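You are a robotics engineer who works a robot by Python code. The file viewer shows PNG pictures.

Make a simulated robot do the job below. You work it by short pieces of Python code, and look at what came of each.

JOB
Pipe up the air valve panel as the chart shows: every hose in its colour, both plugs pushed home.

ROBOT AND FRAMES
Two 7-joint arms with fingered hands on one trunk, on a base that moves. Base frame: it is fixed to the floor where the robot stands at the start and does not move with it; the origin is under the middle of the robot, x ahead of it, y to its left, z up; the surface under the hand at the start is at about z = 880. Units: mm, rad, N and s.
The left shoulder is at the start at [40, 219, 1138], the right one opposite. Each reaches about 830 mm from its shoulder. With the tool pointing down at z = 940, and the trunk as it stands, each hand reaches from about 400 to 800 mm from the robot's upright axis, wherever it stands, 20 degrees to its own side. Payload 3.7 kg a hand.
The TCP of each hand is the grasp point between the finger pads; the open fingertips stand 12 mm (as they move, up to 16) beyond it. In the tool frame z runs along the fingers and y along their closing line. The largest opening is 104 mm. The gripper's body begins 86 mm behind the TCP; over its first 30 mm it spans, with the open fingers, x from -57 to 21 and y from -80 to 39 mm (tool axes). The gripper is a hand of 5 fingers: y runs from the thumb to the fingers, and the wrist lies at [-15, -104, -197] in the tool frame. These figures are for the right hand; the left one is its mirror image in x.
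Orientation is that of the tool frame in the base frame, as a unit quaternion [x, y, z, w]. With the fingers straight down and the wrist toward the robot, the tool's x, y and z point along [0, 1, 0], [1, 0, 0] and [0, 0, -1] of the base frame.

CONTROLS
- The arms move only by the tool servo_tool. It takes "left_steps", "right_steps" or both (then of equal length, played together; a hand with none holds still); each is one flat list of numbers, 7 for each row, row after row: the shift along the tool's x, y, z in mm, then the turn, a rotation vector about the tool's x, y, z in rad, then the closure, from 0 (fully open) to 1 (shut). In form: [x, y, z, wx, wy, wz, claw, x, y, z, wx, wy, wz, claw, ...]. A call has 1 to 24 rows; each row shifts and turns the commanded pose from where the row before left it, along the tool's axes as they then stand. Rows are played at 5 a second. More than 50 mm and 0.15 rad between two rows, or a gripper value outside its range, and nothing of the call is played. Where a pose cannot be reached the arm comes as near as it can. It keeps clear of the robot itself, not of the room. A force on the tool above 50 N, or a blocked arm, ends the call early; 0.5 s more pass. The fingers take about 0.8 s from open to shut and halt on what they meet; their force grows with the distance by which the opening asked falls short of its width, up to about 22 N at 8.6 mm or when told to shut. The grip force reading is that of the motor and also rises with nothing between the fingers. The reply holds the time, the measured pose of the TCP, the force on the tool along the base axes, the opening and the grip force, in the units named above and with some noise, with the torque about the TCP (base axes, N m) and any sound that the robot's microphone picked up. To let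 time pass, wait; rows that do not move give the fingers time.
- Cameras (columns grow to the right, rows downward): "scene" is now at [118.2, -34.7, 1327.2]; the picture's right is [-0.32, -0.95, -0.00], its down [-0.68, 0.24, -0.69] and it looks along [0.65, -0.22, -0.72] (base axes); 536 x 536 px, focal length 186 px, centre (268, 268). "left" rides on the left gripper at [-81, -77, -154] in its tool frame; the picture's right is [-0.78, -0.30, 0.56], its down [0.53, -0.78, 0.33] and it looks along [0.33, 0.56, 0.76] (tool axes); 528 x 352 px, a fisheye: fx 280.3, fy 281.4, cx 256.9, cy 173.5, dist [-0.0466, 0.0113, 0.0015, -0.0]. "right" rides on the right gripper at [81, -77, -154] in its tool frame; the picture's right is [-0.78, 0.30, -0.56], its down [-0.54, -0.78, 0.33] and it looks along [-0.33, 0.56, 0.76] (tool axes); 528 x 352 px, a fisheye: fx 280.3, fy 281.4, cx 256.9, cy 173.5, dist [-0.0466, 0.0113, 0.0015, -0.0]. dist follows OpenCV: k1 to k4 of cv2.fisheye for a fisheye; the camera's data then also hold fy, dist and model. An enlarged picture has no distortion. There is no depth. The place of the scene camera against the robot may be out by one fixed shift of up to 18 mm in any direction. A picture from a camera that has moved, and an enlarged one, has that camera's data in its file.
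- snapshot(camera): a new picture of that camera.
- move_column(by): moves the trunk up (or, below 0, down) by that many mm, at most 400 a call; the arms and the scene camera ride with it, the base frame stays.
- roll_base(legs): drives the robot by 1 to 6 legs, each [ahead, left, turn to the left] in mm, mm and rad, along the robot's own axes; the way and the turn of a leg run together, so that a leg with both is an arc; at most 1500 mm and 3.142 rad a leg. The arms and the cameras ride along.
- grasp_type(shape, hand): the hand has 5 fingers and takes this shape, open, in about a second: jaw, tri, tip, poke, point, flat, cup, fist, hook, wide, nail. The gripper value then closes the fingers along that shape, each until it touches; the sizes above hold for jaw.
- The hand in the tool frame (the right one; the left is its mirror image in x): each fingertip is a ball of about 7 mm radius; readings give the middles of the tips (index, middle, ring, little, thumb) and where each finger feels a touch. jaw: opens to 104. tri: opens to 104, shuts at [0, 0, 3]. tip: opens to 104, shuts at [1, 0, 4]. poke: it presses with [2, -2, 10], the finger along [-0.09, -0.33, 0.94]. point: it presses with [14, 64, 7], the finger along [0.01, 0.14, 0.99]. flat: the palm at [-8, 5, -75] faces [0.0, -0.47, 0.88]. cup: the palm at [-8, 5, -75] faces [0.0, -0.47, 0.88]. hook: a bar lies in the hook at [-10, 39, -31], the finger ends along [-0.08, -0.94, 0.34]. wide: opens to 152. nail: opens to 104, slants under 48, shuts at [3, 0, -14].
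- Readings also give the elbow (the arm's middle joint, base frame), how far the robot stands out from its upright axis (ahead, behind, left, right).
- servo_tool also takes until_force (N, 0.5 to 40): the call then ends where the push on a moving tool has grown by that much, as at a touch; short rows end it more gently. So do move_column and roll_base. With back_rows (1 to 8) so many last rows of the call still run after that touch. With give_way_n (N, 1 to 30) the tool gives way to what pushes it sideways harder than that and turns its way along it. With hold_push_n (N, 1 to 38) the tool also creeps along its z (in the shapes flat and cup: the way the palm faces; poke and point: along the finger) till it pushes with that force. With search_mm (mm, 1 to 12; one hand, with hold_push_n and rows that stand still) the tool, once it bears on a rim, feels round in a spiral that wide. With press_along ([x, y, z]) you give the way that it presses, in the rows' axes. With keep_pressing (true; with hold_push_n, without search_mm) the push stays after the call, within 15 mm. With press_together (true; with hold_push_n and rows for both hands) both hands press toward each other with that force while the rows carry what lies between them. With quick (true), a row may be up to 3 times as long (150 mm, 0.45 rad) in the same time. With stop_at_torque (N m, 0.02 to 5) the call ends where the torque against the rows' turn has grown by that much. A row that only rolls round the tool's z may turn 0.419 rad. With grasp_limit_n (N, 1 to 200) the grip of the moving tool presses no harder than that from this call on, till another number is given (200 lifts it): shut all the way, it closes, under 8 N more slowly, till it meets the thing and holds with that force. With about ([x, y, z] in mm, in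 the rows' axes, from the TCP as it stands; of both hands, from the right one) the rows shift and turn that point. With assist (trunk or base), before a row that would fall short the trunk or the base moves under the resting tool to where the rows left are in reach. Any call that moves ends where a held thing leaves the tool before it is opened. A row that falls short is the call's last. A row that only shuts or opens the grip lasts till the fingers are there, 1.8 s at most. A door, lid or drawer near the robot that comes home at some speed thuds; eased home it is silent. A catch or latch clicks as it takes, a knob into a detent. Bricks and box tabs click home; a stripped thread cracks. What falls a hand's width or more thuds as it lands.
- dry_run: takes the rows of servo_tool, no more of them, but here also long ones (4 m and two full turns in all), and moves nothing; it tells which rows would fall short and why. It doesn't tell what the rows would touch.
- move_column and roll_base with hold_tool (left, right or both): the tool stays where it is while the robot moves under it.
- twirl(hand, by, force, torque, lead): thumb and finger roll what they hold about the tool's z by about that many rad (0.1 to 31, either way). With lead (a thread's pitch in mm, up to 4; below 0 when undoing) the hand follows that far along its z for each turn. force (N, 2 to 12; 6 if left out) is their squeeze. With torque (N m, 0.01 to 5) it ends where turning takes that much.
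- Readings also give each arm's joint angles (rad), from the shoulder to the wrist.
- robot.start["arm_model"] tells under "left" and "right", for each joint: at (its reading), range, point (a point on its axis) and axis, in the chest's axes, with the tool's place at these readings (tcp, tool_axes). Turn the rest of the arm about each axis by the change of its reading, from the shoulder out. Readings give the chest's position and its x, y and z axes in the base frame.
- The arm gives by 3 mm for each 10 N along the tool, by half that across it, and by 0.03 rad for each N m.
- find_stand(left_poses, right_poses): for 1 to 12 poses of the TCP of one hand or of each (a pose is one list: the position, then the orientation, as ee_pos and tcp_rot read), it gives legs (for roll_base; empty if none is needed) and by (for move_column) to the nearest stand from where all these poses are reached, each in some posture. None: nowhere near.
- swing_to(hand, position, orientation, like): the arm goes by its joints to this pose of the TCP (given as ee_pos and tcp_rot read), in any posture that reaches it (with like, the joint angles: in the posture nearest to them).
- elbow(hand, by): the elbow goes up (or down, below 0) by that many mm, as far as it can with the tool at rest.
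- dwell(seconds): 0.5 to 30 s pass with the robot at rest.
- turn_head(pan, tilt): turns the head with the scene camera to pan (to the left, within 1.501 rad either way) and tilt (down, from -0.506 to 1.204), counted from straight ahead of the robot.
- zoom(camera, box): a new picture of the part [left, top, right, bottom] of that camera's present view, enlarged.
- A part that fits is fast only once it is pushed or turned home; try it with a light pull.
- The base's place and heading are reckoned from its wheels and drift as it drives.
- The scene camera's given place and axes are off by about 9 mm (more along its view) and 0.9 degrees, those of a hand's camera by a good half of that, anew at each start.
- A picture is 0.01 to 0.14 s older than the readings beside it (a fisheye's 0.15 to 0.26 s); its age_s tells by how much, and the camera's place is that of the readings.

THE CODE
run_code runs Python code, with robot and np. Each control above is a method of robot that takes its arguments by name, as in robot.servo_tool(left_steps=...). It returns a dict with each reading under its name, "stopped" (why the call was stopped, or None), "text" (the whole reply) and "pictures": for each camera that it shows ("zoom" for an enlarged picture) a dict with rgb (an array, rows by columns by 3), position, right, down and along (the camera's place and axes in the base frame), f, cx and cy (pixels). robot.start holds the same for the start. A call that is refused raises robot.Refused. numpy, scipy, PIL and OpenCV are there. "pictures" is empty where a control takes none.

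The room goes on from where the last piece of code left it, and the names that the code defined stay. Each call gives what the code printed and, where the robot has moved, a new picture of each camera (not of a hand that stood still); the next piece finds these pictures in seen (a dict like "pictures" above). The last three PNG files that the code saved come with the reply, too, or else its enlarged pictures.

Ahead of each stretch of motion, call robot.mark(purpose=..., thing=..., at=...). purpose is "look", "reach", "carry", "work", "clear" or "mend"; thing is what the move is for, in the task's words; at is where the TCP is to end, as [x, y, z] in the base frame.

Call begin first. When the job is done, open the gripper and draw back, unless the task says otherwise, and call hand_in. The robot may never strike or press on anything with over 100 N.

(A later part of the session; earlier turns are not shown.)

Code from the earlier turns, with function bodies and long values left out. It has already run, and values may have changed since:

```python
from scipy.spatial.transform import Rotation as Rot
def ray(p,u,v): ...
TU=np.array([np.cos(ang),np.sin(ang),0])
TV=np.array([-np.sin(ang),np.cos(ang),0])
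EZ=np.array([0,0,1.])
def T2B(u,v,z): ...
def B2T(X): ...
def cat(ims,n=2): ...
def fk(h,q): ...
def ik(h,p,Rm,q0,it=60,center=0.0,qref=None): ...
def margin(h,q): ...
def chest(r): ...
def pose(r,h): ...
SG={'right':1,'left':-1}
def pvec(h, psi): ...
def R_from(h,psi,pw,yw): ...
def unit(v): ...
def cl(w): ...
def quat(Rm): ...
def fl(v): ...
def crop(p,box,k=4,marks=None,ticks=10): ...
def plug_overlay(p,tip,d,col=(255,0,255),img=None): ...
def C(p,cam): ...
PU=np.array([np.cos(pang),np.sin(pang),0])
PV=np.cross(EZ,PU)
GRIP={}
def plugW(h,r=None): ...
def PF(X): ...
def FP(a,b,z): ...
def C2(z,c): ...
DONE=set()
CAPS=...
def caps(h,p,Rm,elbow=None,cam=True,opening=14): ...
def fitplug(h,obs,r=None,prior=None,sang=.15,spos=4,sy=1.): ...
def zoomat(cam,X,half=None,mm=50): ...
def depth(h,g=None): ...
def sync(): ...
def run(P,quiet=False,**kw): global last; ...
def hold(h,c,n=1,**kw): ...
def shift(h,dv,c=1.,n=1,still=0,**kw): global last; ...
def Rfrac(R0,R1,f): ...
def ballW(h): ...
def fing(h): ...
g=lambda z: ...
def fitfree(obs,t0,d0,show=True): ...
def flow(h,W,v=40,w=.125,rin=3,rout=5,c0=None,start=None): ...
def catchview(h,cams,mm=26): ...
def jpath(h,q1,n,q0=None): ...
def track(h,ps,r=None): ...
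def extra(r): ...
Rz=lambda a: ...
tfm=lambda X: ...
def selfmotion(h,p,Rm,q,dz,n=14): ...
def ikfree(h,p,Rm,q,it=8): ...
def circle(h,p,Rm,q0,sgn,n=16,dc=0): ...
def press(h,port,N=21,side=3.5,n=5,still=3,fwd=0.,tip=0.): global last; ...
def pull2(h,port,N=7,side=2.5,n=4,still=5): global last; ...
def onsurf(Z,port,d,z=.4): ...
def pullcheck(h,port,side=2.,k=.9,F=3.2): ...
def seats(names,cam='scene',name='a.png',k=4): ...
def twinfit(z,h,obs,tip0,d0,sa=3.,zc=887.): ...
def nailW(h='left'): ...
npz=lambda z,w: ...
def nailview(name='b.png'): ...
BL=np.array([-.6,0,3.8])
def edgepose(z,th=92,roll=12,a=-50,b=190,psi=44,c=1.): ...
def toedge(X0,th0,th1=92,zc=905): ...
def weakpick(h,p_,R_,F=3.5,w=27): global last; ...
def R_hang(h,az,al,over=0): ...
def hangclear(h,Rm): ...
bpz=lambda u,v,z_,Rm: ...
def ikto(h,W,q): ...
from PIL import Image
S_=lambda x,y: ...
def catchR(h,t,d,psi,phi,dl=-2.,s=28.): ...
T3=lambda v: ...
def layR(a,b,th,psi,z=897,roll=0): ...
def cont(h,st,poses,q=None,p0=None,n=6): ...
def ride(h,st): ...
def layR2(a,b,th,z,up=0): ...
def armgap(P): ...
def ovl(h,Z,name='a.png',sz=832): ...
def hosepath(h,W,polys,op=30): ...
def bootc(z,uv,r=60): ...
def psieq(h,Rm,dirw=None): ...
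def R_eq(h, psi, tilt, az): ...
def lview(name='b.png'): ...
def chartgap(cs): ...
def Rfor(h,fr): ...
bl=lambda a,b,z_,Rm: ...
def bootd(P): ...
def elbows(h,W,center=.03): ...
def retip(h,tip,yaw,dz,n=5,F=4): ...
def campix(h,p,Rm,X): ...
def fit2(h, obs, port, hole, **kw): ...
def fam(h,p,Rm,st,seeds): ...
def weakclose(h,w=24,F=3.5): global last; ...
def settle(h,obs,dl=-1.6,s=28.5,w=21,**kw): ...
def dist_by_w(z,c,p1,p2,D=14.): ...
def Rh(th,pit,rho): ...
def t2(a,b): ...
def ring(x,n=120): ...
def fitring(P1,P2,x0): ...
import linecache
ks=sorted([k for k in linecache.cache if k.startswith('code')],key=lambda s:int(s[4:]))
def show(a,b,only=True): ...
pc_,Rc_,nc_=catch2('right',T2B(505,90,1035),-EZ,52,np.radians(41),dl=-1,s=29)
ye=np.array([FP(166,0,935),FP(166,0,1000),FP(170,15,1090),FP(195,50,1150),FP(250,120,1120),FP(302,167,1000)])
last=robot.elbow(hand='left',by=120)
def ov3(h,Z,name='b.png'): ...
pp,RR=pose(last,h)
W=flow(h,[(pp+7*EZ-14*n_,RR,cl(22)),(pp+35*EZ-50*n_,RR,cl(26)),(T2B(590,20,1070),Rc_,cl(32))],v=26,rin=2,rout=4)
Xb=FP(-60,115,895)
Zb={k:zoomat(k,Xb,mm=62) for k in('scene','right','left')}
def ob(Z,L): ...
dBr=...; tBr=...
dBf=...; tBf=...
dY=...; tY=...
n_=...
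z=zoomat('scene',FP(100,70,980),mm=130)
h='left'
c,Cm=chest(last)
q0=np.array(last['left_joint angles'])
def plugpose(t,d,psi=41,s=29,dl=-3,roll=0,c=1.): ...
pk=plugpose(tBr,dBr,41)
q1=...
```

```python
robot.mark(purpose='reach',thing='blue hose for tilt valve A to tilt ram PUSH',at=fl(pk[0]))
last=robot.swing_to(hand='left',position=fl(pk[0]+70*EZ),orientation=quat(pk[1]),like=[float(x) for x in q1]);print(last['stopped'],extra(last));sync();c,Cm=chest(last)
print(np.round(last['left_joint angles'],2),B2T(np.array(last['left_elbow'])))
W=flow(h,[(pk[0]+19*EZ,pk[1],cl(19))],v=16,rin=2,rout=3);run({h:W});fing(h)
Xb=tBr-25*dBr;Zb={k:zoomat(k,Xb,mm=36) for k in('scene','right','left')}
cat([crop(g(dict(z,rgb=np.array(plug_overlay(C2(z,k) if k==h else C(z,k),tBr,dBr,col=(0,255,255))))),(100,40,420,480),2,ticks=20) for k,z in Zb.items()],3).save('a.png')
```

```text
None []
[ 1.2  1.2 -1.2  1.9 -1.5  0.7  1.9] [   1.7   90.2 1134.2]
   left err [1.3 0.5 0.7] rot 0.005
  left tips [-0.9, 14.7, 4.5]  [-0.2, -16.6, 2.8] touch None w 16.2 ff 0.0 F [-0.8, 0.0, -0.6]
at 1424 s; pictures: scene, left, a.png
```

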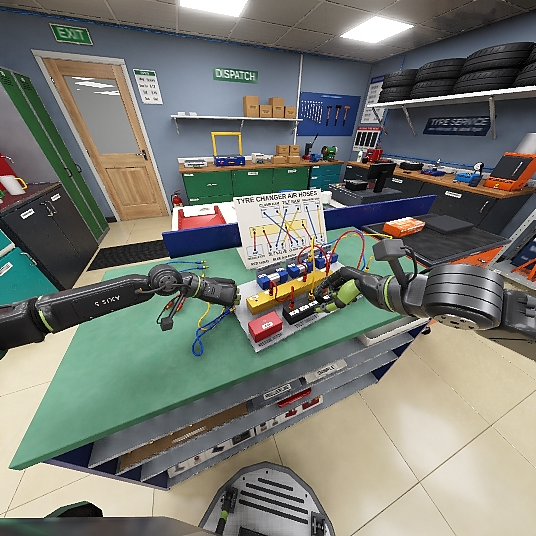

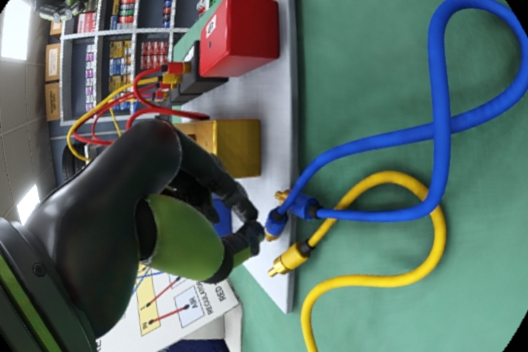

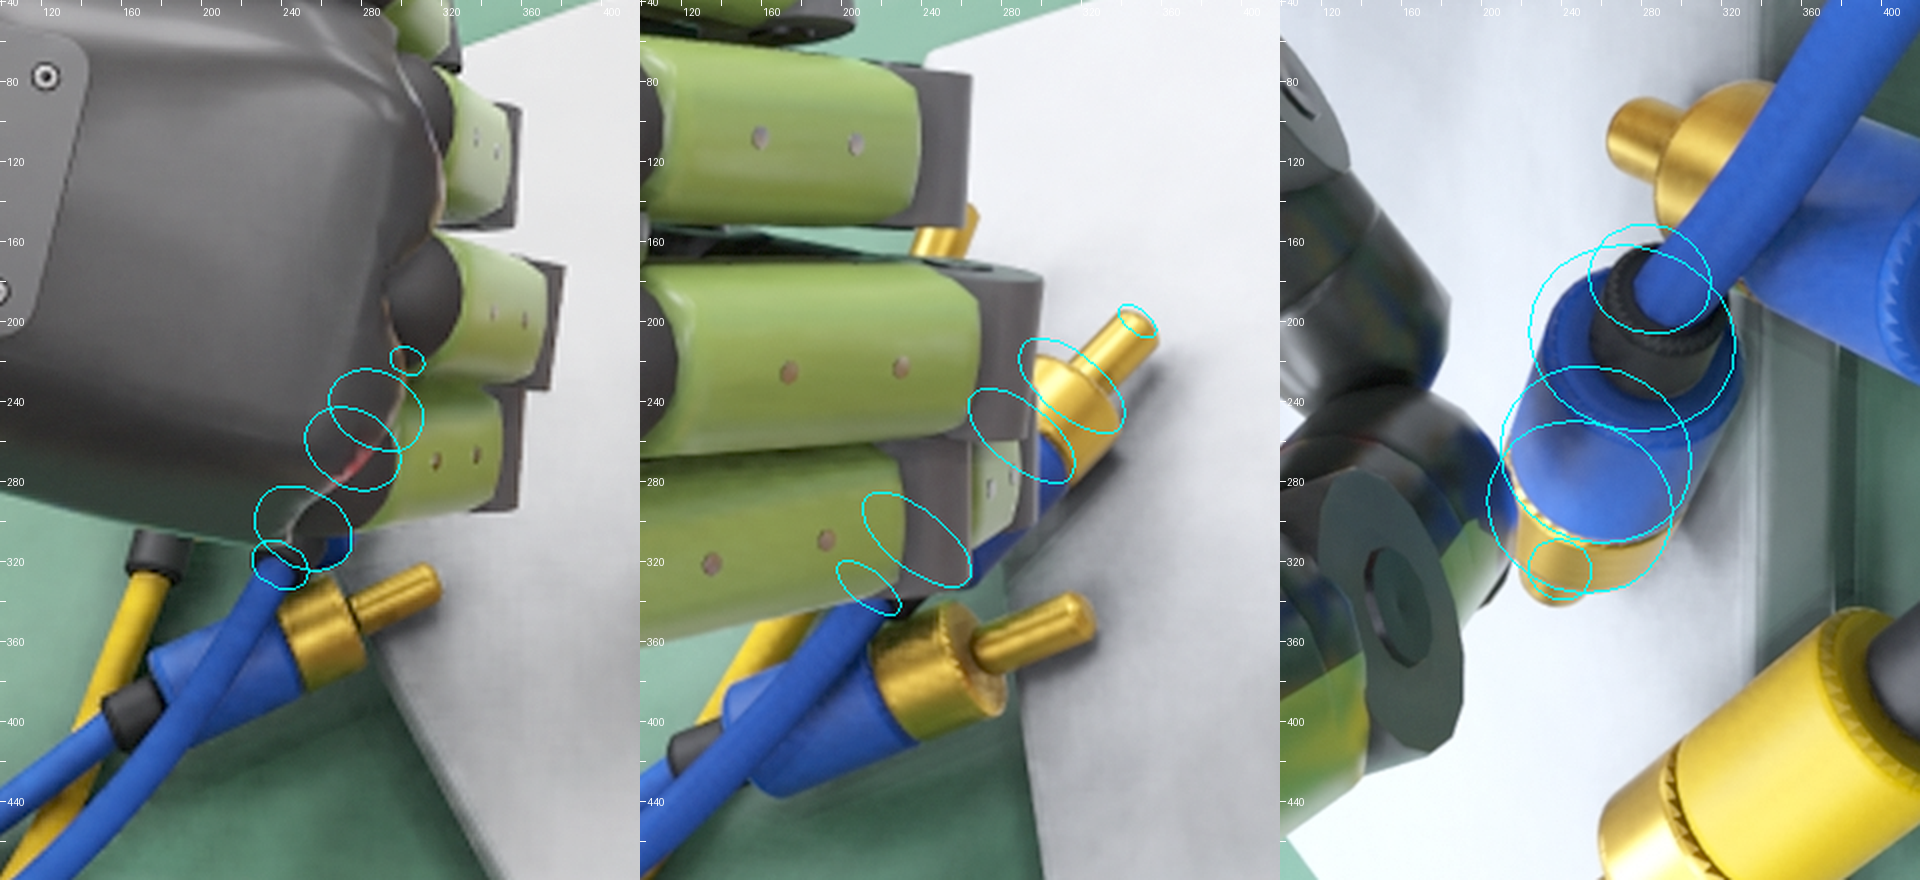

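```python
pp,RR=pose(last,h);GRIP[h]=(RR.T@(tBr-pp),RR.T@dBr)
pc=C2(Zb['left'],'left');off=[]
for s_,uv in((47,(293.5,187.5)),(40,(282.5,217.5)),(0,(238,327))):
    X=tBr-s_*dBr;o,d_=ray(pc,*uv);off.append(o+d_*((X-o)@d_)-X)
print([(RR.T@x).round(1) for x in off])
b2=tBr-47*dBr+(off[0]+off[1])/2;t2_=tBr+off[2];d2=unit(t2_-b2);t2_=b2+47*d2
pk=plugpose(t2_,d2,41,s=29.5,dl=-2.6);ft=last['left_fingertips'];ym=(ft[0][1]+ft[4][1])/2;p_=pk[0]-pk[1][:,1]*(ym+.5)
print(PF(p_+pk[1]@BL),PF(ballW(h)))
run({h:[(p_+13*EZ,pk[1],cl(19))]*2},quiet=True);print(PF(ballW(h)))
run({h:[(p_+u*EZ,pk[1],cl(19)) for u in(9,6,3,1,0,0)]},until_force=2.5);fing(h);print(PF(ballW(h)))
pp,RR=pose(last,h);GRIP[h]=(RR.T@(t2_-pp),RR.T@d2);depth(h);Z=catchview(h,('right','left'))
```

```text
[array([-0.3, -1.3,  0.7]), array([ 0.3, -1.7,  0.7]), array([ 0.4, -0.2, -0.1])]
[-52.8 134.  896.7] [-51.1 134.1 916.2]
[-53.5 133.4 909.5]
  >> ["stopped in row 6 (left hand): the force on the tool changed by as much as was asked; the commanded pose now lies on the row's line, as far along as the tool got"]
   left err [ 0.5 -0.5  0.1] rot 0.004
  left tips [0.0, 17.3, 4.4]  [0.8, -17.3, 2.9] touch [[-2.3, 18.9, 12.8], None, None, None, None] w 18.5 ff 0.0 F [0.8, 0.6, 1.9]
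[-52.3 133.4 896.8]
   left depth offset -2.5 (+ is outward), grip 29.5 from tip, y -1.7
  left tips [0.0, 17.3, 4.4]  [0.8, -17.3, 2.9] touch [[-2.3, 18.9, 12.8], None, None, None, None] w 18.5 ff 0.0 F [0.8, 0.6, 1.9]
at 1426 s; pictures: scene, left, a.png
```

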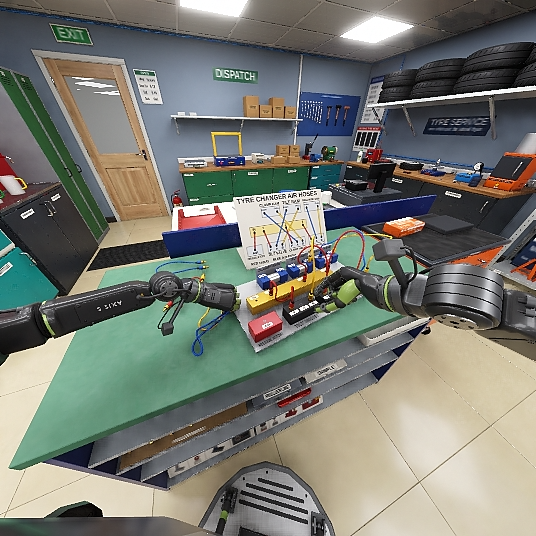

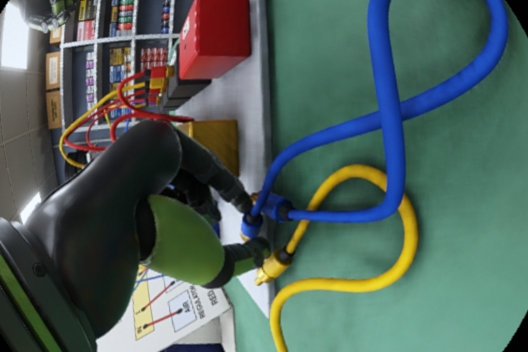

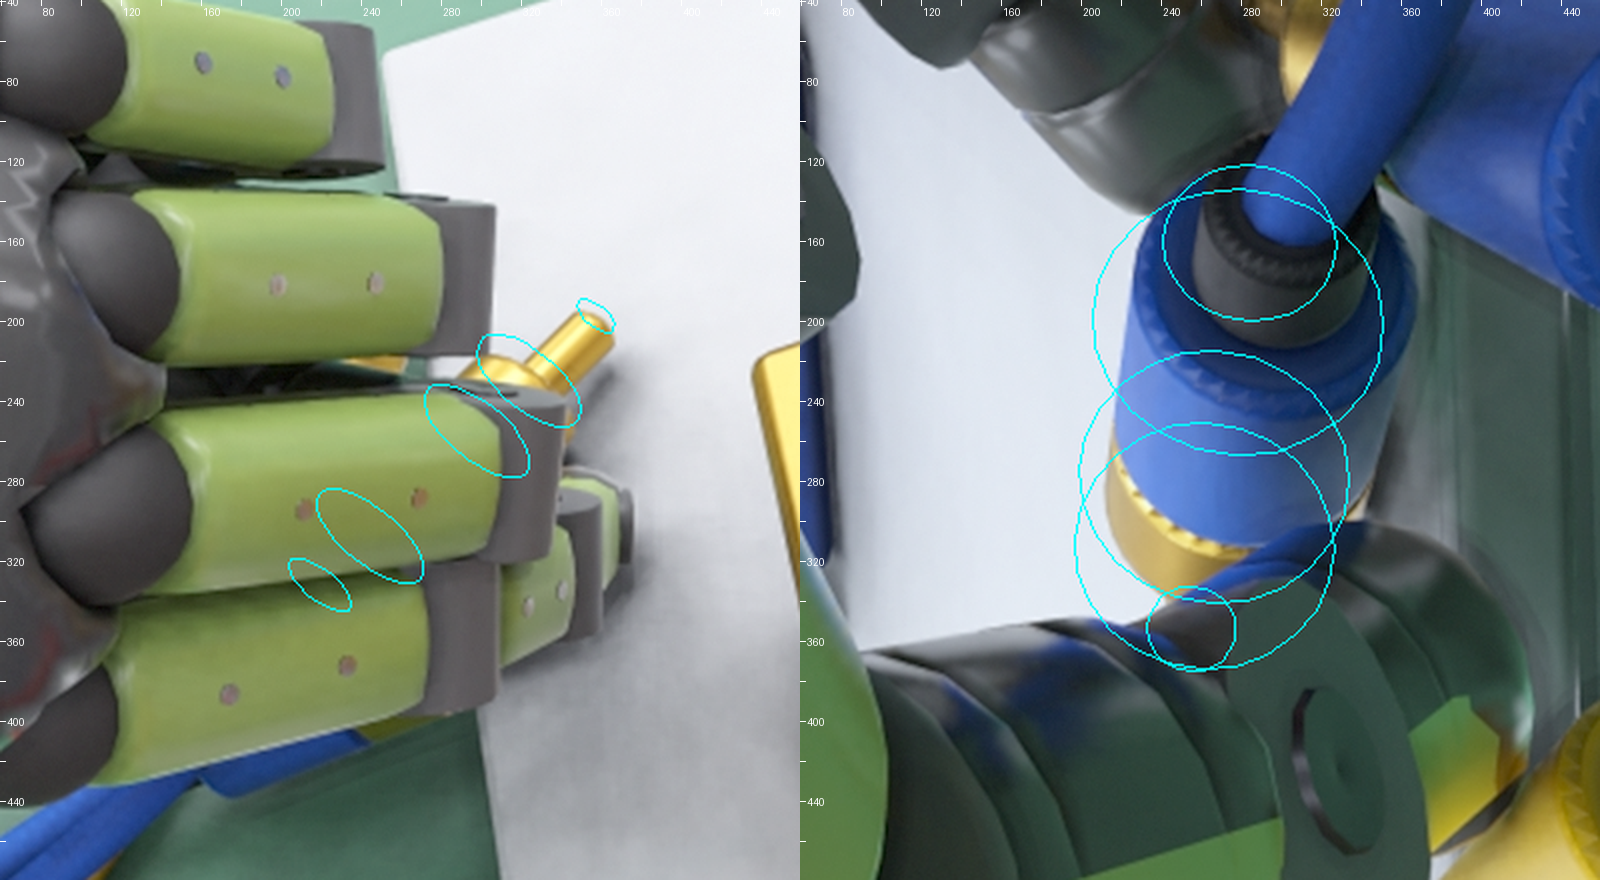

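```python
G0=GRIP[h]
fitplug(h,[(Z['left'],'left',47,(304,146)),(Z['left'],'left',40,(297,186)),(Z['left'],'left',22.5,(280,262)),(Z['right'],'right',0,(357,204))],sy=5,spos=3,sang=.1);depth(h)
tw,dw_=plugW(h);print(PF(tw),PF(tw-29*dw_),np.degrees(np.arcsin(dw_[2])))
for i in(0,4): print(PF(pp+RR@np.array(last['left_fingertips'][i])))
print(PF(pp+RR@np.array(last['left_touch'][0])))
Image.fromarray(g(zoomat('left',tw-20*dw_,mm=50))['rgb']).resize((1000,1000),Image.LANCZOS).save('a.png')
```

```text
left tip [19.2 -1.5 24.4] centre [-0.8 -1.4  2.1] y0 0.0 psi 41.8 side -0.0 res/sigma [-0.1  0.2 -0.1 -0.2  0.1 -0.   0.  -0. ]
   left depth offset -1.0 (+ is outward), grip 28.6 from tip, y -1.4
[-33.9 155.1 893.7] [-53.5 134.2 897.9] -8.272212041553173
[-39.1 122.2 896.7]
[-64.6 145.7 898.4]
[-35.5 123.7 888.8]
at 1426 s; pictures: a.png
```

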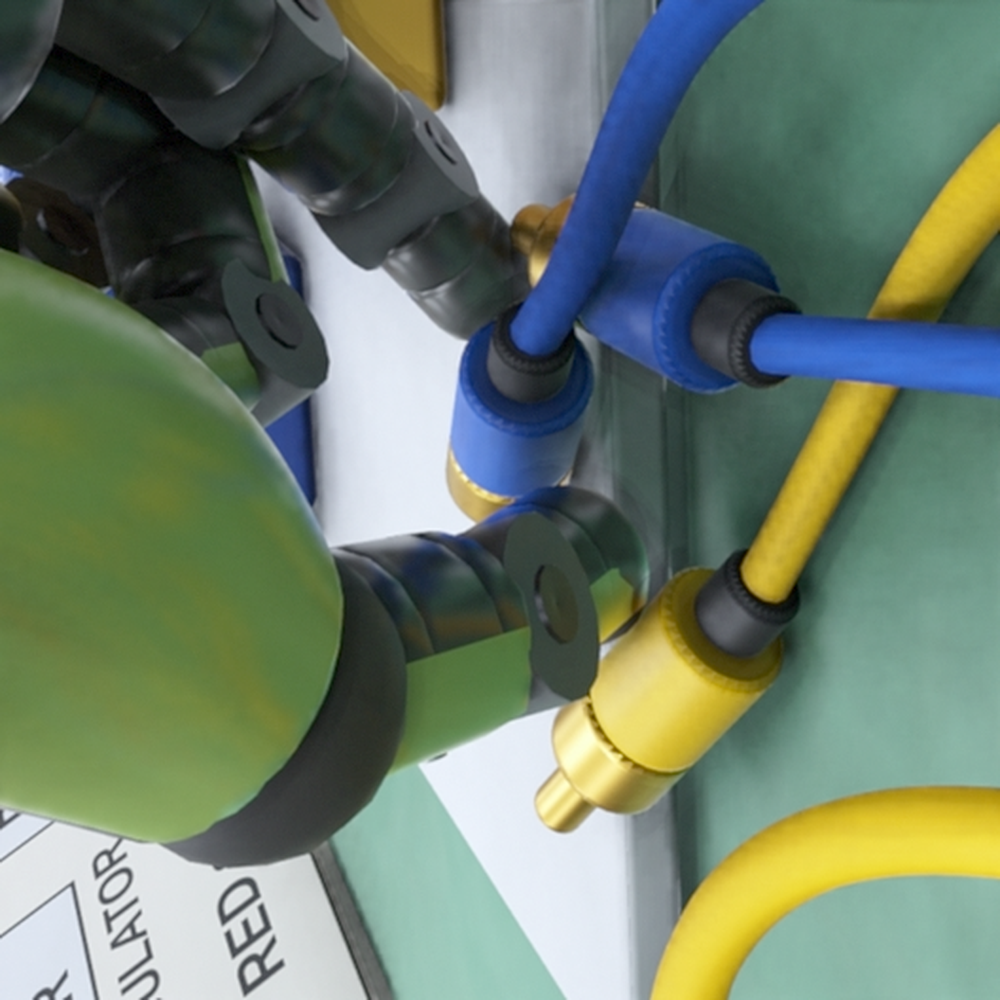

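```python
pp,RR=pose(last,h);I=pp+RR@np.array(last['left_fingertips'][0]);Q=Rot.from_rotvec(-np.radians(10)*dw_).as_matrix();R2=Q@RR;p2=I+Q@(pp-I)+.9*EZ-.8*RR[:,1]
run({h:[(pp+(p2-pp)*f,Rfrac(RR,R2,f),cl(19)) for f in(.35,.7,1,1)]},until_force=3);fing(h)
pp,RR=pose(last,h);GRIP[h]=(RR.T@(tw-pp),RR.T@dw_);depth(h)
for i in(0,4): print(PF(pp+RR@np.array(last['left_fingertips'][i])))
Z=catchview(h,('right','left'))
```

```text
left err [-2.   0.9  0.1] rot 0.002
  left tips [0.0, 17.3, 4.4]  [0.8, -17.3, 2.9] touch None w 19.0 ff 0.1 F [0.3, -0.9, 0.4]
   left depth offset -2.9 (+ is outward), grip 29.4 from tip, y 1.7
[-41.8 123.7 897.7]
[-67.6 146.4 893.4]
  left tips [0.0, 17.3, 4.4]  [0.8, -17.3, 2.9] touch None w 19.0 ff 0.1 F [0.3, -0.9, 0.4]
at 1427 s; pictures: scene, left, a.png
```

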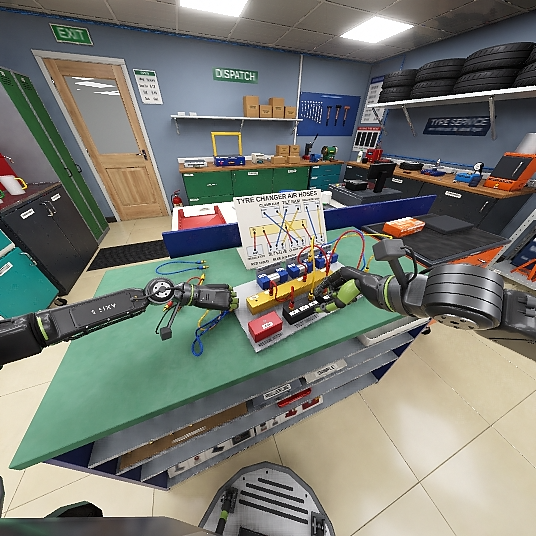

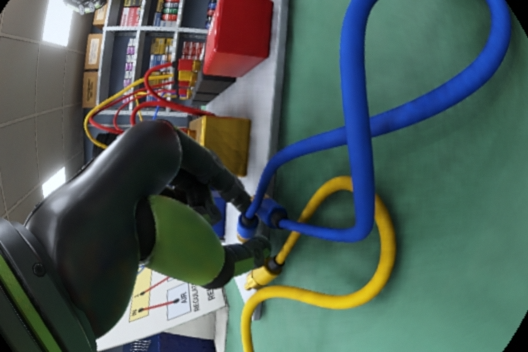

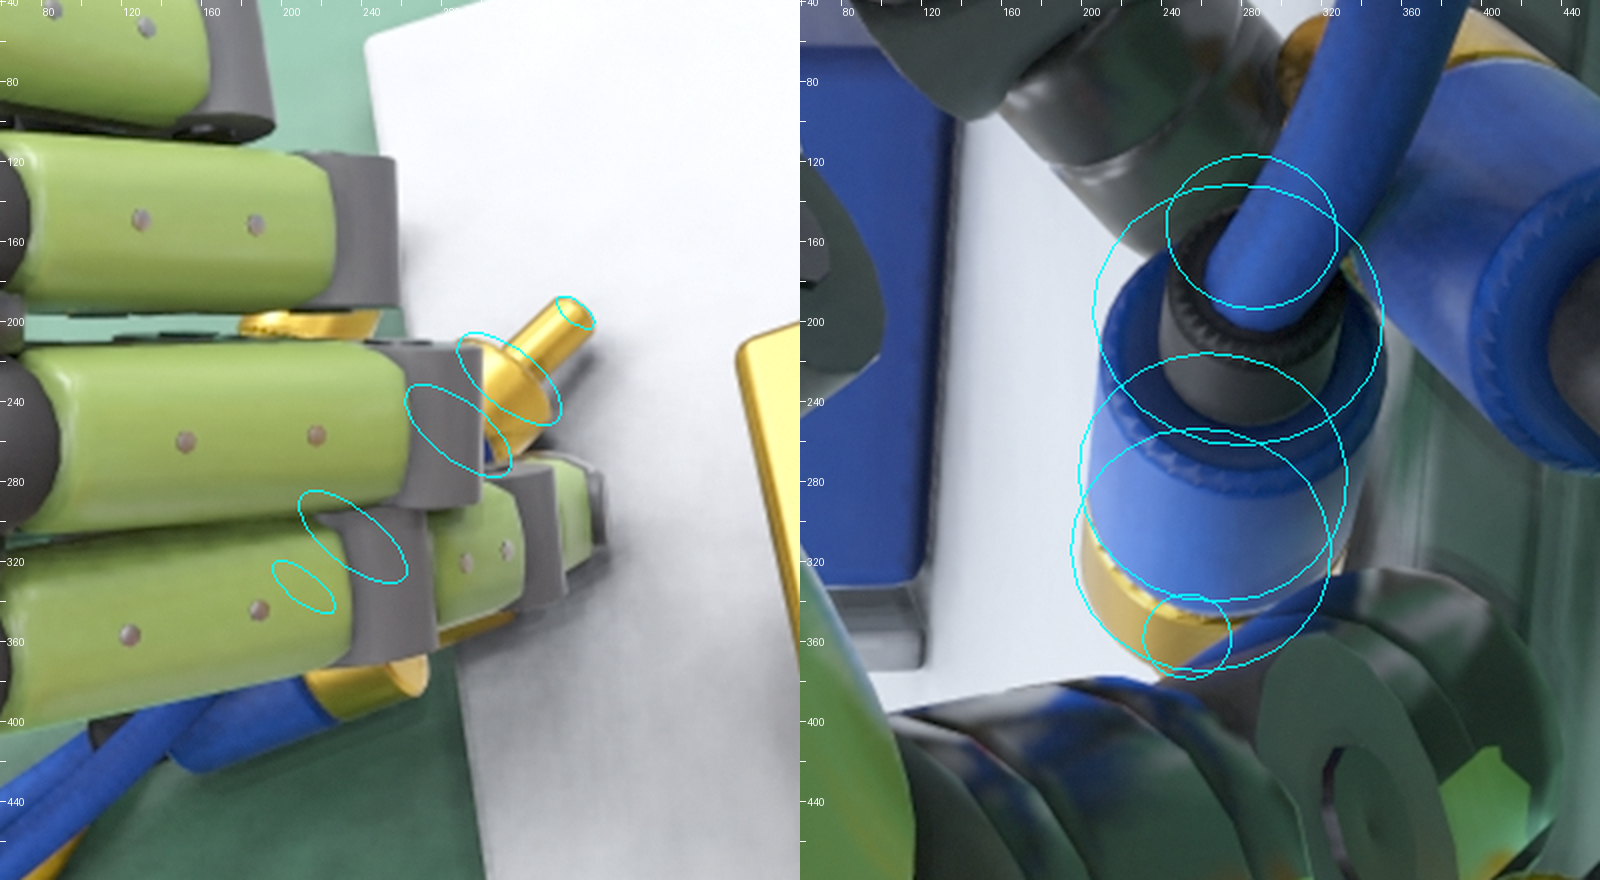

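```python
fitplug(h,[(Z['left'],'left',47,(289,184)),(Z['left'],'left',40,(281,222)),(Z['right'],'right',0,(346,196))],sy=5,spos=3,sang=.1);depth(h)
hold(h,1.,n=2,grasp_limit_n=8);fing(h)
robot.mark(purpose='carry',thing='blue hose for tilt valve A to tilt ram PUSH',at=fl(pose(last,h)[0]+12*EZ))
shift(h,12*EZ,n=3,still=1);Z=catchview(h,('right','left'))
```

```text
left tip [21.1  0.1 24.7] centre [ 1.7 -0.6  1.8] y0 0.0 psi 40.3 side 1.3 res/sigma [-0.1  0.1  0.2 -0.3 -0.  -0. ]
   left depth offset -3.1 (+ is outward), grip 30.0 from tip, y -0.6
  left tips [-1.4, 10.3, 5.0]  [-0.8, -13.3, 2.7] touch [[-1.1, 7.1, 5.2], None, None, None, [1.4, -7.1, 2.1]] w 5.9 ff 3.8 F [-0.5, 0.0, 1.1]
  left tips [-1.0, 10.5, 5.9]  [-0.8, -13.3, 2.7] touch [[0.3, 6.1, 4.0], None, None, None, [1.4, -6.5, 2.0]] w 5.6 ff 3.2 F [-0.2, -0.2, 0.8]
at 1430 s; pictures: scene, left, a.png
```

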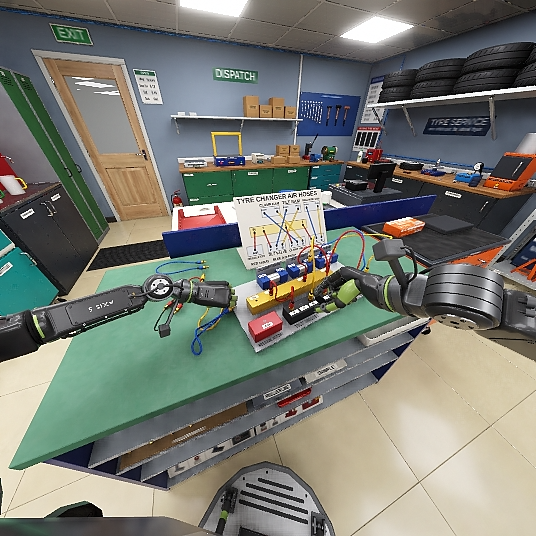

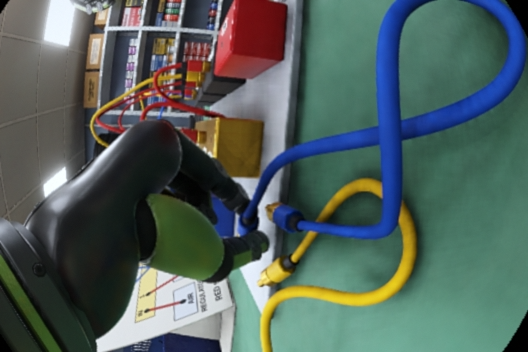

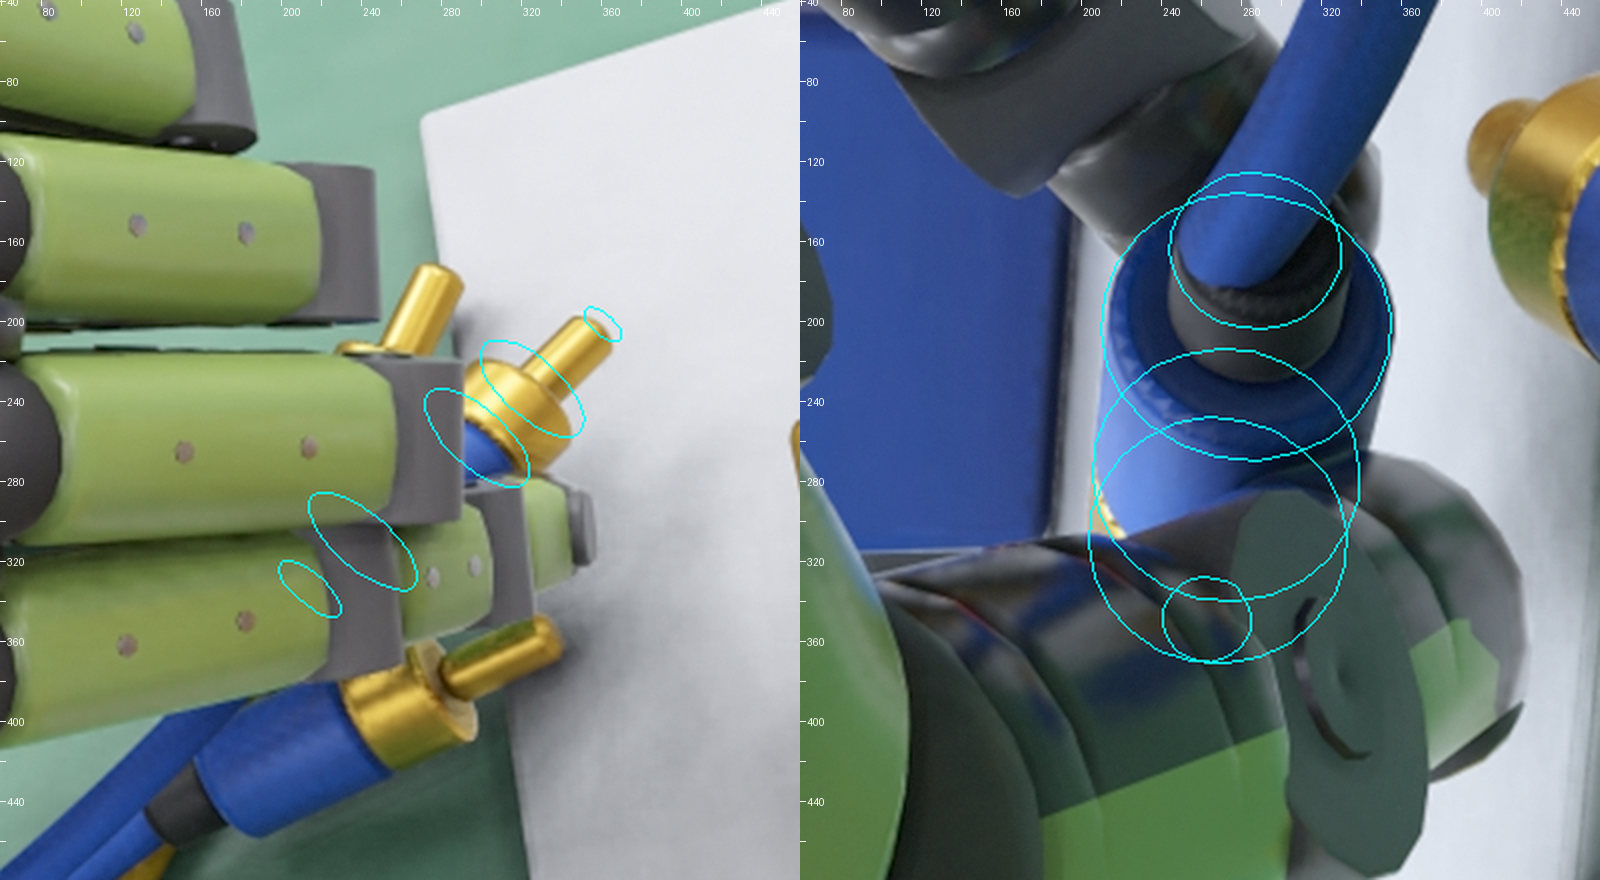

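```python
hold(h,1.,n=2,grasp_limit_n=200);Z=catchview(h,('right','left'))
```

```text
left tips [-1.8, 8.8, 5.7]  [0.2, -12.5, 2.2] touch [[-0.2, 5.1, 4.0], None, None, None, [1.2, -7.1, 1.7]] w 5.3 ff 10.1 F [-0.2, 0.6, 0.1]
at 1431 s; pictures: scene, a.png
```

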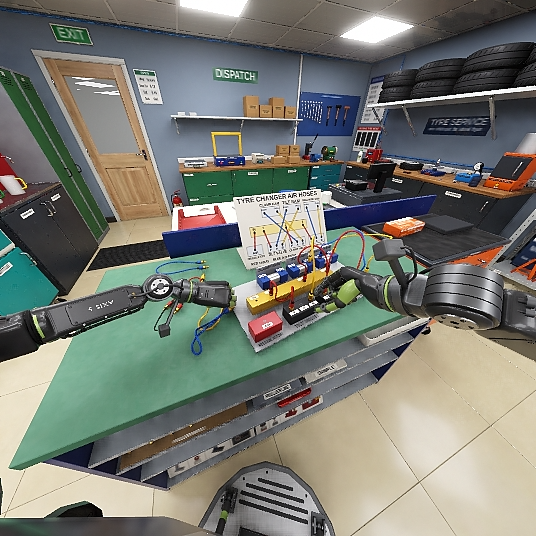

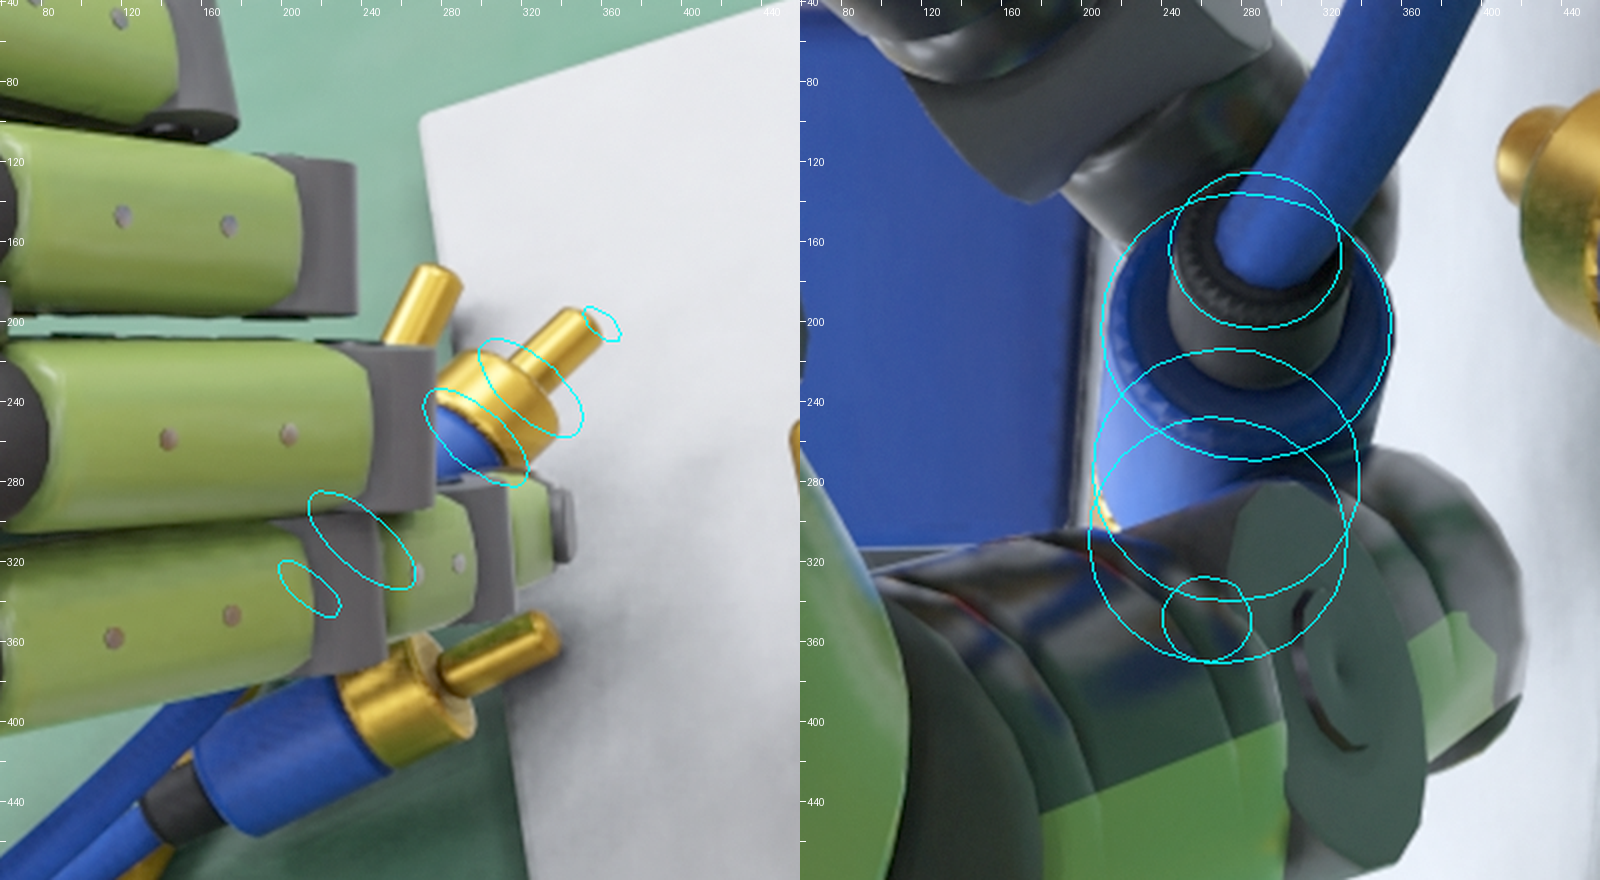

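```python
hold(h,1.,n=3,grasp_limit_n=200);Z=catchview(h,('right','left'));print(last['text'][:1500])
```

```text
left tips [-1.8, 8.8, 5.7]  [0.2, -12.5, 2.2] touch [[0.4, 4.4, 4.6], None, None, None, [1.0, -6.6, 2.2]] w 5.3 ff 9.6 F [0.2, 0.2, -0.1]
t: 1431.3
left_ee_pos: [793.9, -307.9, 911.6]
left_tcp_rot: [0.856, 0.382, 0.344, -0.054]
left_ft_force: [0.2, 0.2, -0.1]
left_mean force: [-0.24, 0.21, -0.1]
left_torque: [-0.02, -0.04, 0.01]
left_grip_width: 5.3
left_finger_force: 9.6
left_shape: tip
left_fingertips: [[-1.8, 8.8, 5.7], [8.0, -1.4, -58.2], [25.4, -5.6, -64.9], [37.0, -6.0, -69.3], [0.2, -12.5, 2.2]]
left_touch: [[0.4, 4.4, 4.6], -, -, -, [1.0, -6.6, 2.2]]
left_joint angles: [0.923, 1.182, -1.183, 1.82, -1.176, 0.497, 1.525]
left_elbow: [341.8, -371.5, 1103.9]
right_ee_pos: [914.1, -549.0, 1070.9]
right_tcp_rot: [0.336, 0.874, 0.122, -0.328]
right_ft_force: [0.3, 0.1, -0.6]
right_mean force: [0.61, 0.2, 0.27]
right_torque: [0.02, 0.02, 0.03]
right_grip_width: 31.1
right_finger_force: 0.1
right_shape: tip
right_fingertips: [[-0.4, 22.5, 4.1], [-8.6, -3.3, -47.3], [-25.0, -6.6, -55.8], [-35.7, -7.9, -62.9], [-2.0, -23.6, 2.5]]
right_joint angles: [1.276, 0.862, -1.114, 2.299, 1.025, -1.124, 1.653]
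right_elbow: [1099.1, -960.5, 1125.7]
left joints allow a turn about the tool's z of: [3.84, -0.349]
trunk travel left (down, up): [-417.0, 54.0]
robot x, y, heading: [601.2, -832.9, 0.8]
stands out: [532.0, 332.0, 577.0, 520.0]
chest position: [600.4, -830.0, 1180.2]
chest axes: [[0.6933, 0.7207, -0.0018], [-0.7207, 0.6933, -0.0006], [0.0008, 0.0017, 1.0]]
head pan, tilt: [0.202, 0.648]
stops so far: 1
at 1431 s; pictures: scene, a.png
```

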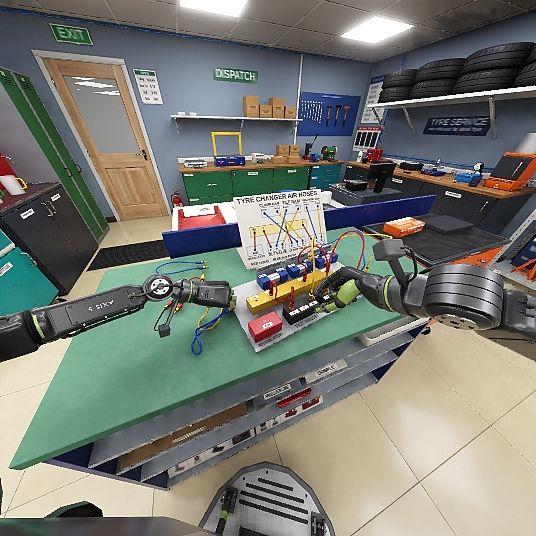

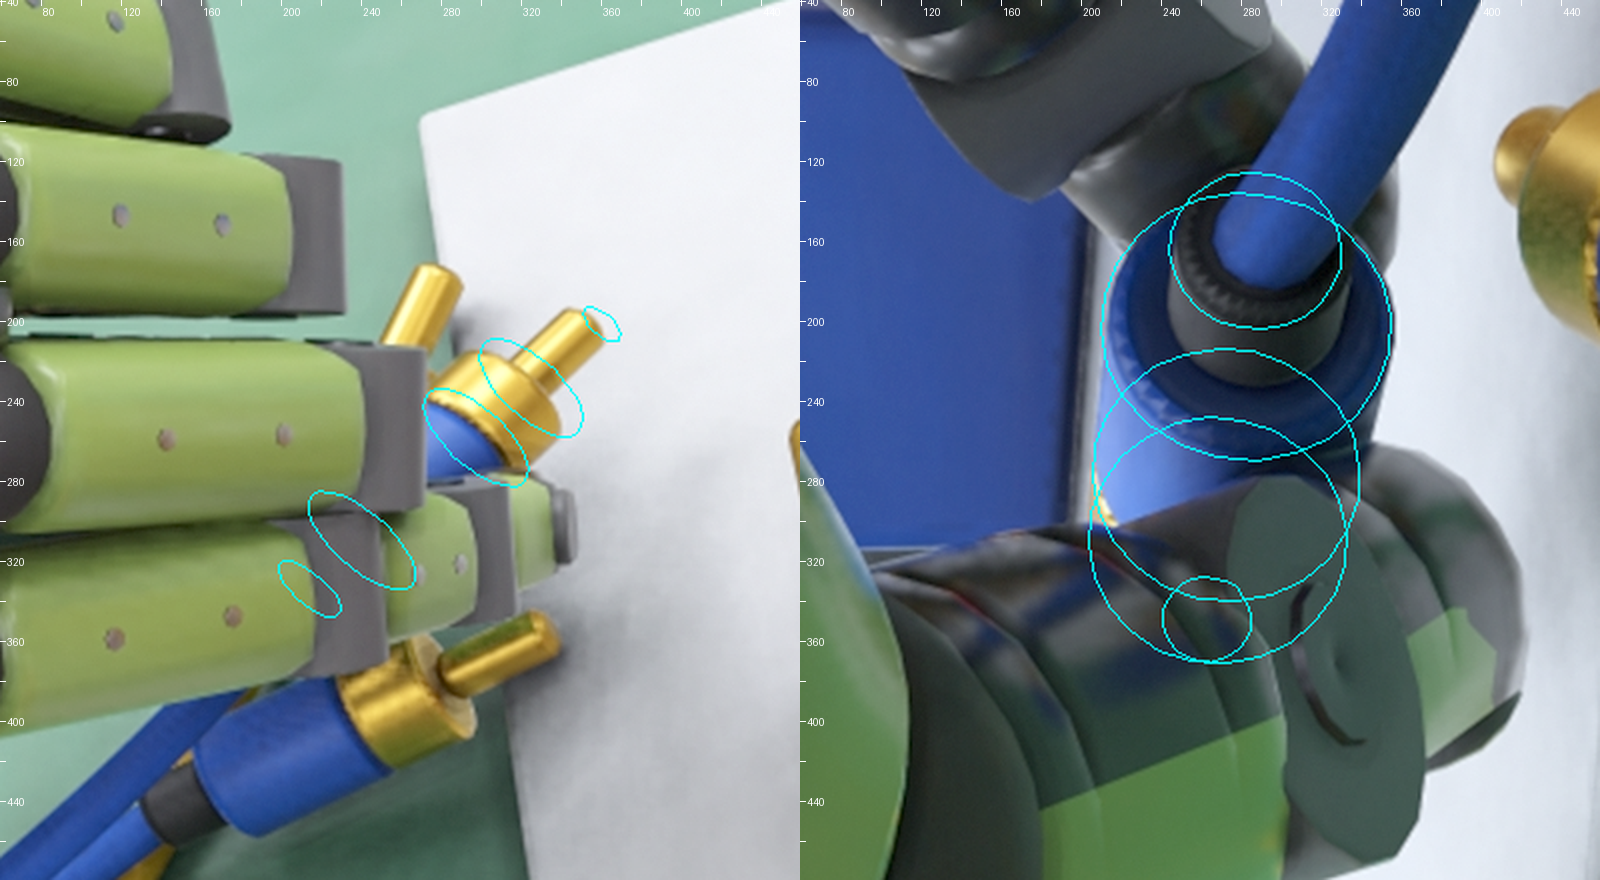

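```python
fitplug(h,[(Z['left'],'left',47,(290,166)),(Z['left'],'left',40,(284,203)),(Z['right'],'right',0,(351,202))],sy=2,spos=3,sang=.1);depth(h)
pp,RR=pose(last,h);E=edgepose(894,16,0,-66,72,41)
W=flow(h,[bl(-62,108,917,Rfrac(RR,E[1],.5)),bl(-66,76,906,E[1]),edgepose(897,16,0,-66,72,41)],v=14,w=.1,rin=2,rout=3);track(h,W);elbows(h,W,.03)
print(min(min(x[2],y[2])-r for x,y,r in caps(h,*E[:2])[6:]))
robot.mark(purpose='mend',thing='blue plug: weak grip, take it again at the plate edge',at=fl(E[0]))
run({h:W});print(B2T(np.array(last['left_elbow'])),PF(plugW(h)[0]),PF(ballW(h)))
Z=catchview(h,('right','left'))
```

```text
left tip [20.9 -1.9 23.7] centre [ 1.3 -1.7  0.9] y0 -1.5 psi 40.7 side -0.3 res/sigma [-0.1  0.1  0.1 -0.1  0.  -0. ]
   left depth offset -3.3 (+ is outward), grip 29.1 from tip, y -1.7
  track left end [ 0.83  1.1  -1.05  1.7  -0.92  1.02  0.71] min margin 0.70 maxerr 0.0 elbow over table z 1079
[[  -6   -8    4    9]
 [  77   75   80   80]
 [1101 1096 1087 1080]]
917.4372058111178
   left err [1.2 0.7 1.4] rot 0.005
[   9.6   80.6 1081.5] [-36.2  78.4 901.7] [-64.8  72.7 898.4]
  left tips [-1.5, 10.2, 5.4]  [-1.1, -12.0, 3.8] touch [[-1.1, 5.9, 3.9], None, None, None, [0.4, -6.9, 2.3]] w 5.1 ff 10.2 F [0.6, -0.3, -0.2]
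at 1434 s; pictures: scene, left, a.png
```

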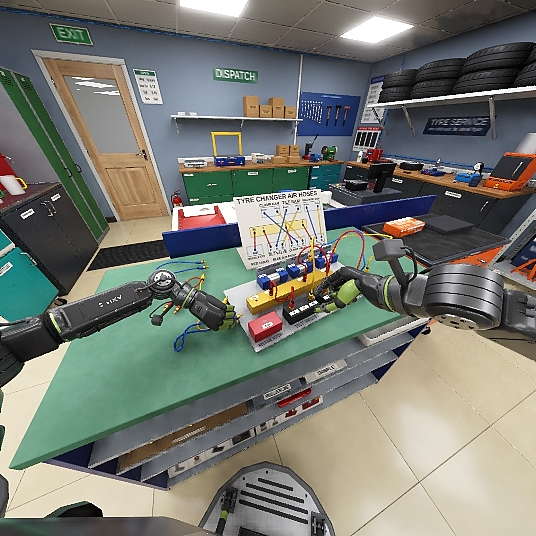

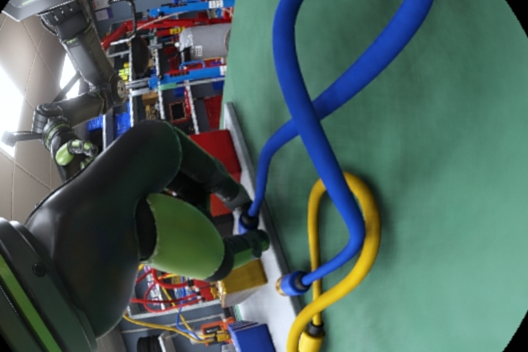

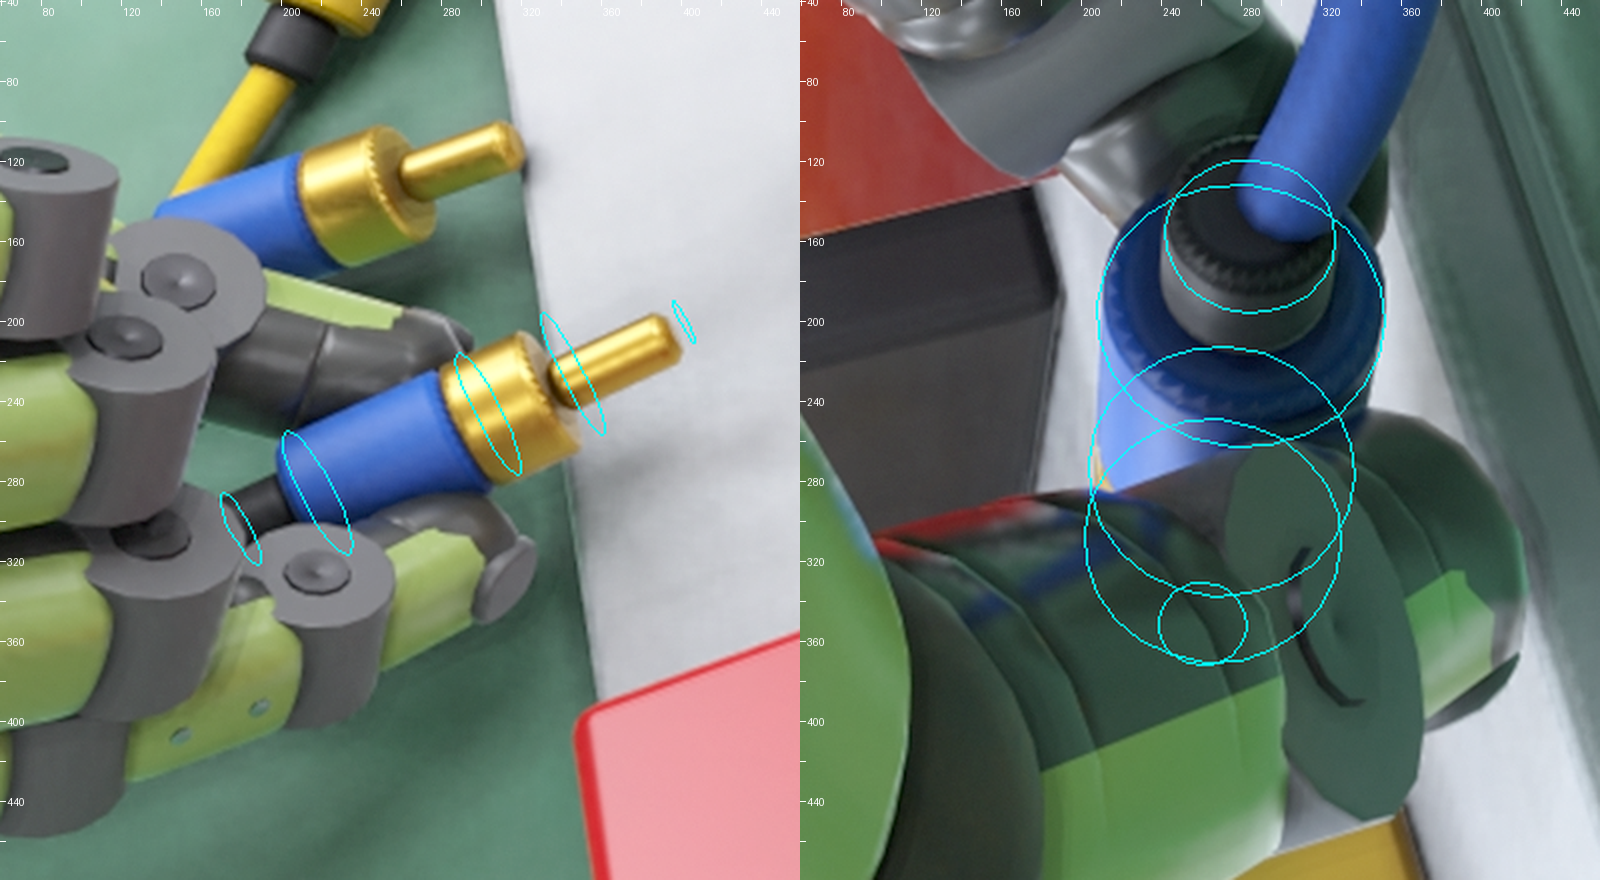

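```python
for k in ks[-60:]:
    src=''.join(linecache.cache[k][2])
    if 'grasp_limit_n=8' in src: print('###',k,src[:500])
shift(h,-7*EZ+.5*PU,n=4,until_force=1.8);print(PF(ballW(h)));fing(h)
shift(h,.0*EZ,c=cl(21),n=1,still=2);print(PF(ballW(h)))
Z=catchview(h,('right','left'))
```

```text
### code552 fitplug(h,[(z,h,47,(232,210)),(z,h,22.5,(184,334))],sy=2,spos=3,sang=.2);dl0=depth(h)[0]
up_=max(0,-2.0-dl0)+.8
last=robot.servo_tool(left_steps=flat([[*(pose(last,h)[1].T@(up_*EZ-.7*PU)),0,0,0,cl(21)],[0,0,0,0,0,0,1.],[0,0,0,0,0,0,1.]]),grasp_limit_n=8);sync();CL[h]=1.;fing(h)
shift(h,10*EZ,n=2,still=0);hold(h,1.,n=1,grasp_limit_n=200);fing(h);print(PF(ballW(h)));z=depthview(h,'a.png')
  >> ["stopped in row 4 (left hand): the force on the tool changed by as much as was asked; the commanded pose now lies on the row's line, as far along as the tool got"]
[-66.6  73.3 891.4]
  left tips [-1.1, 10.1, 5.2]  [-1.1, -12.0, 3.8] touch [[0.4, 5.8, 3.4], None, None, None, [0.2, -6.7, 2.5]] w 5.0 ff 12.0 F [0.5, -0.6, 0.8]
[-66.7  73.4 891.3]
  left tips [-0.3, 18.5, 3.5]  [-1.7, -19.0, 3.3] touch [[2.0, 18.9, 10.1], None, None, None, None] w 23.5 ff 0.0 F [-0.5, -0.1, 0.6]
at 1439 s; pictures: scene, left, a.png
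```

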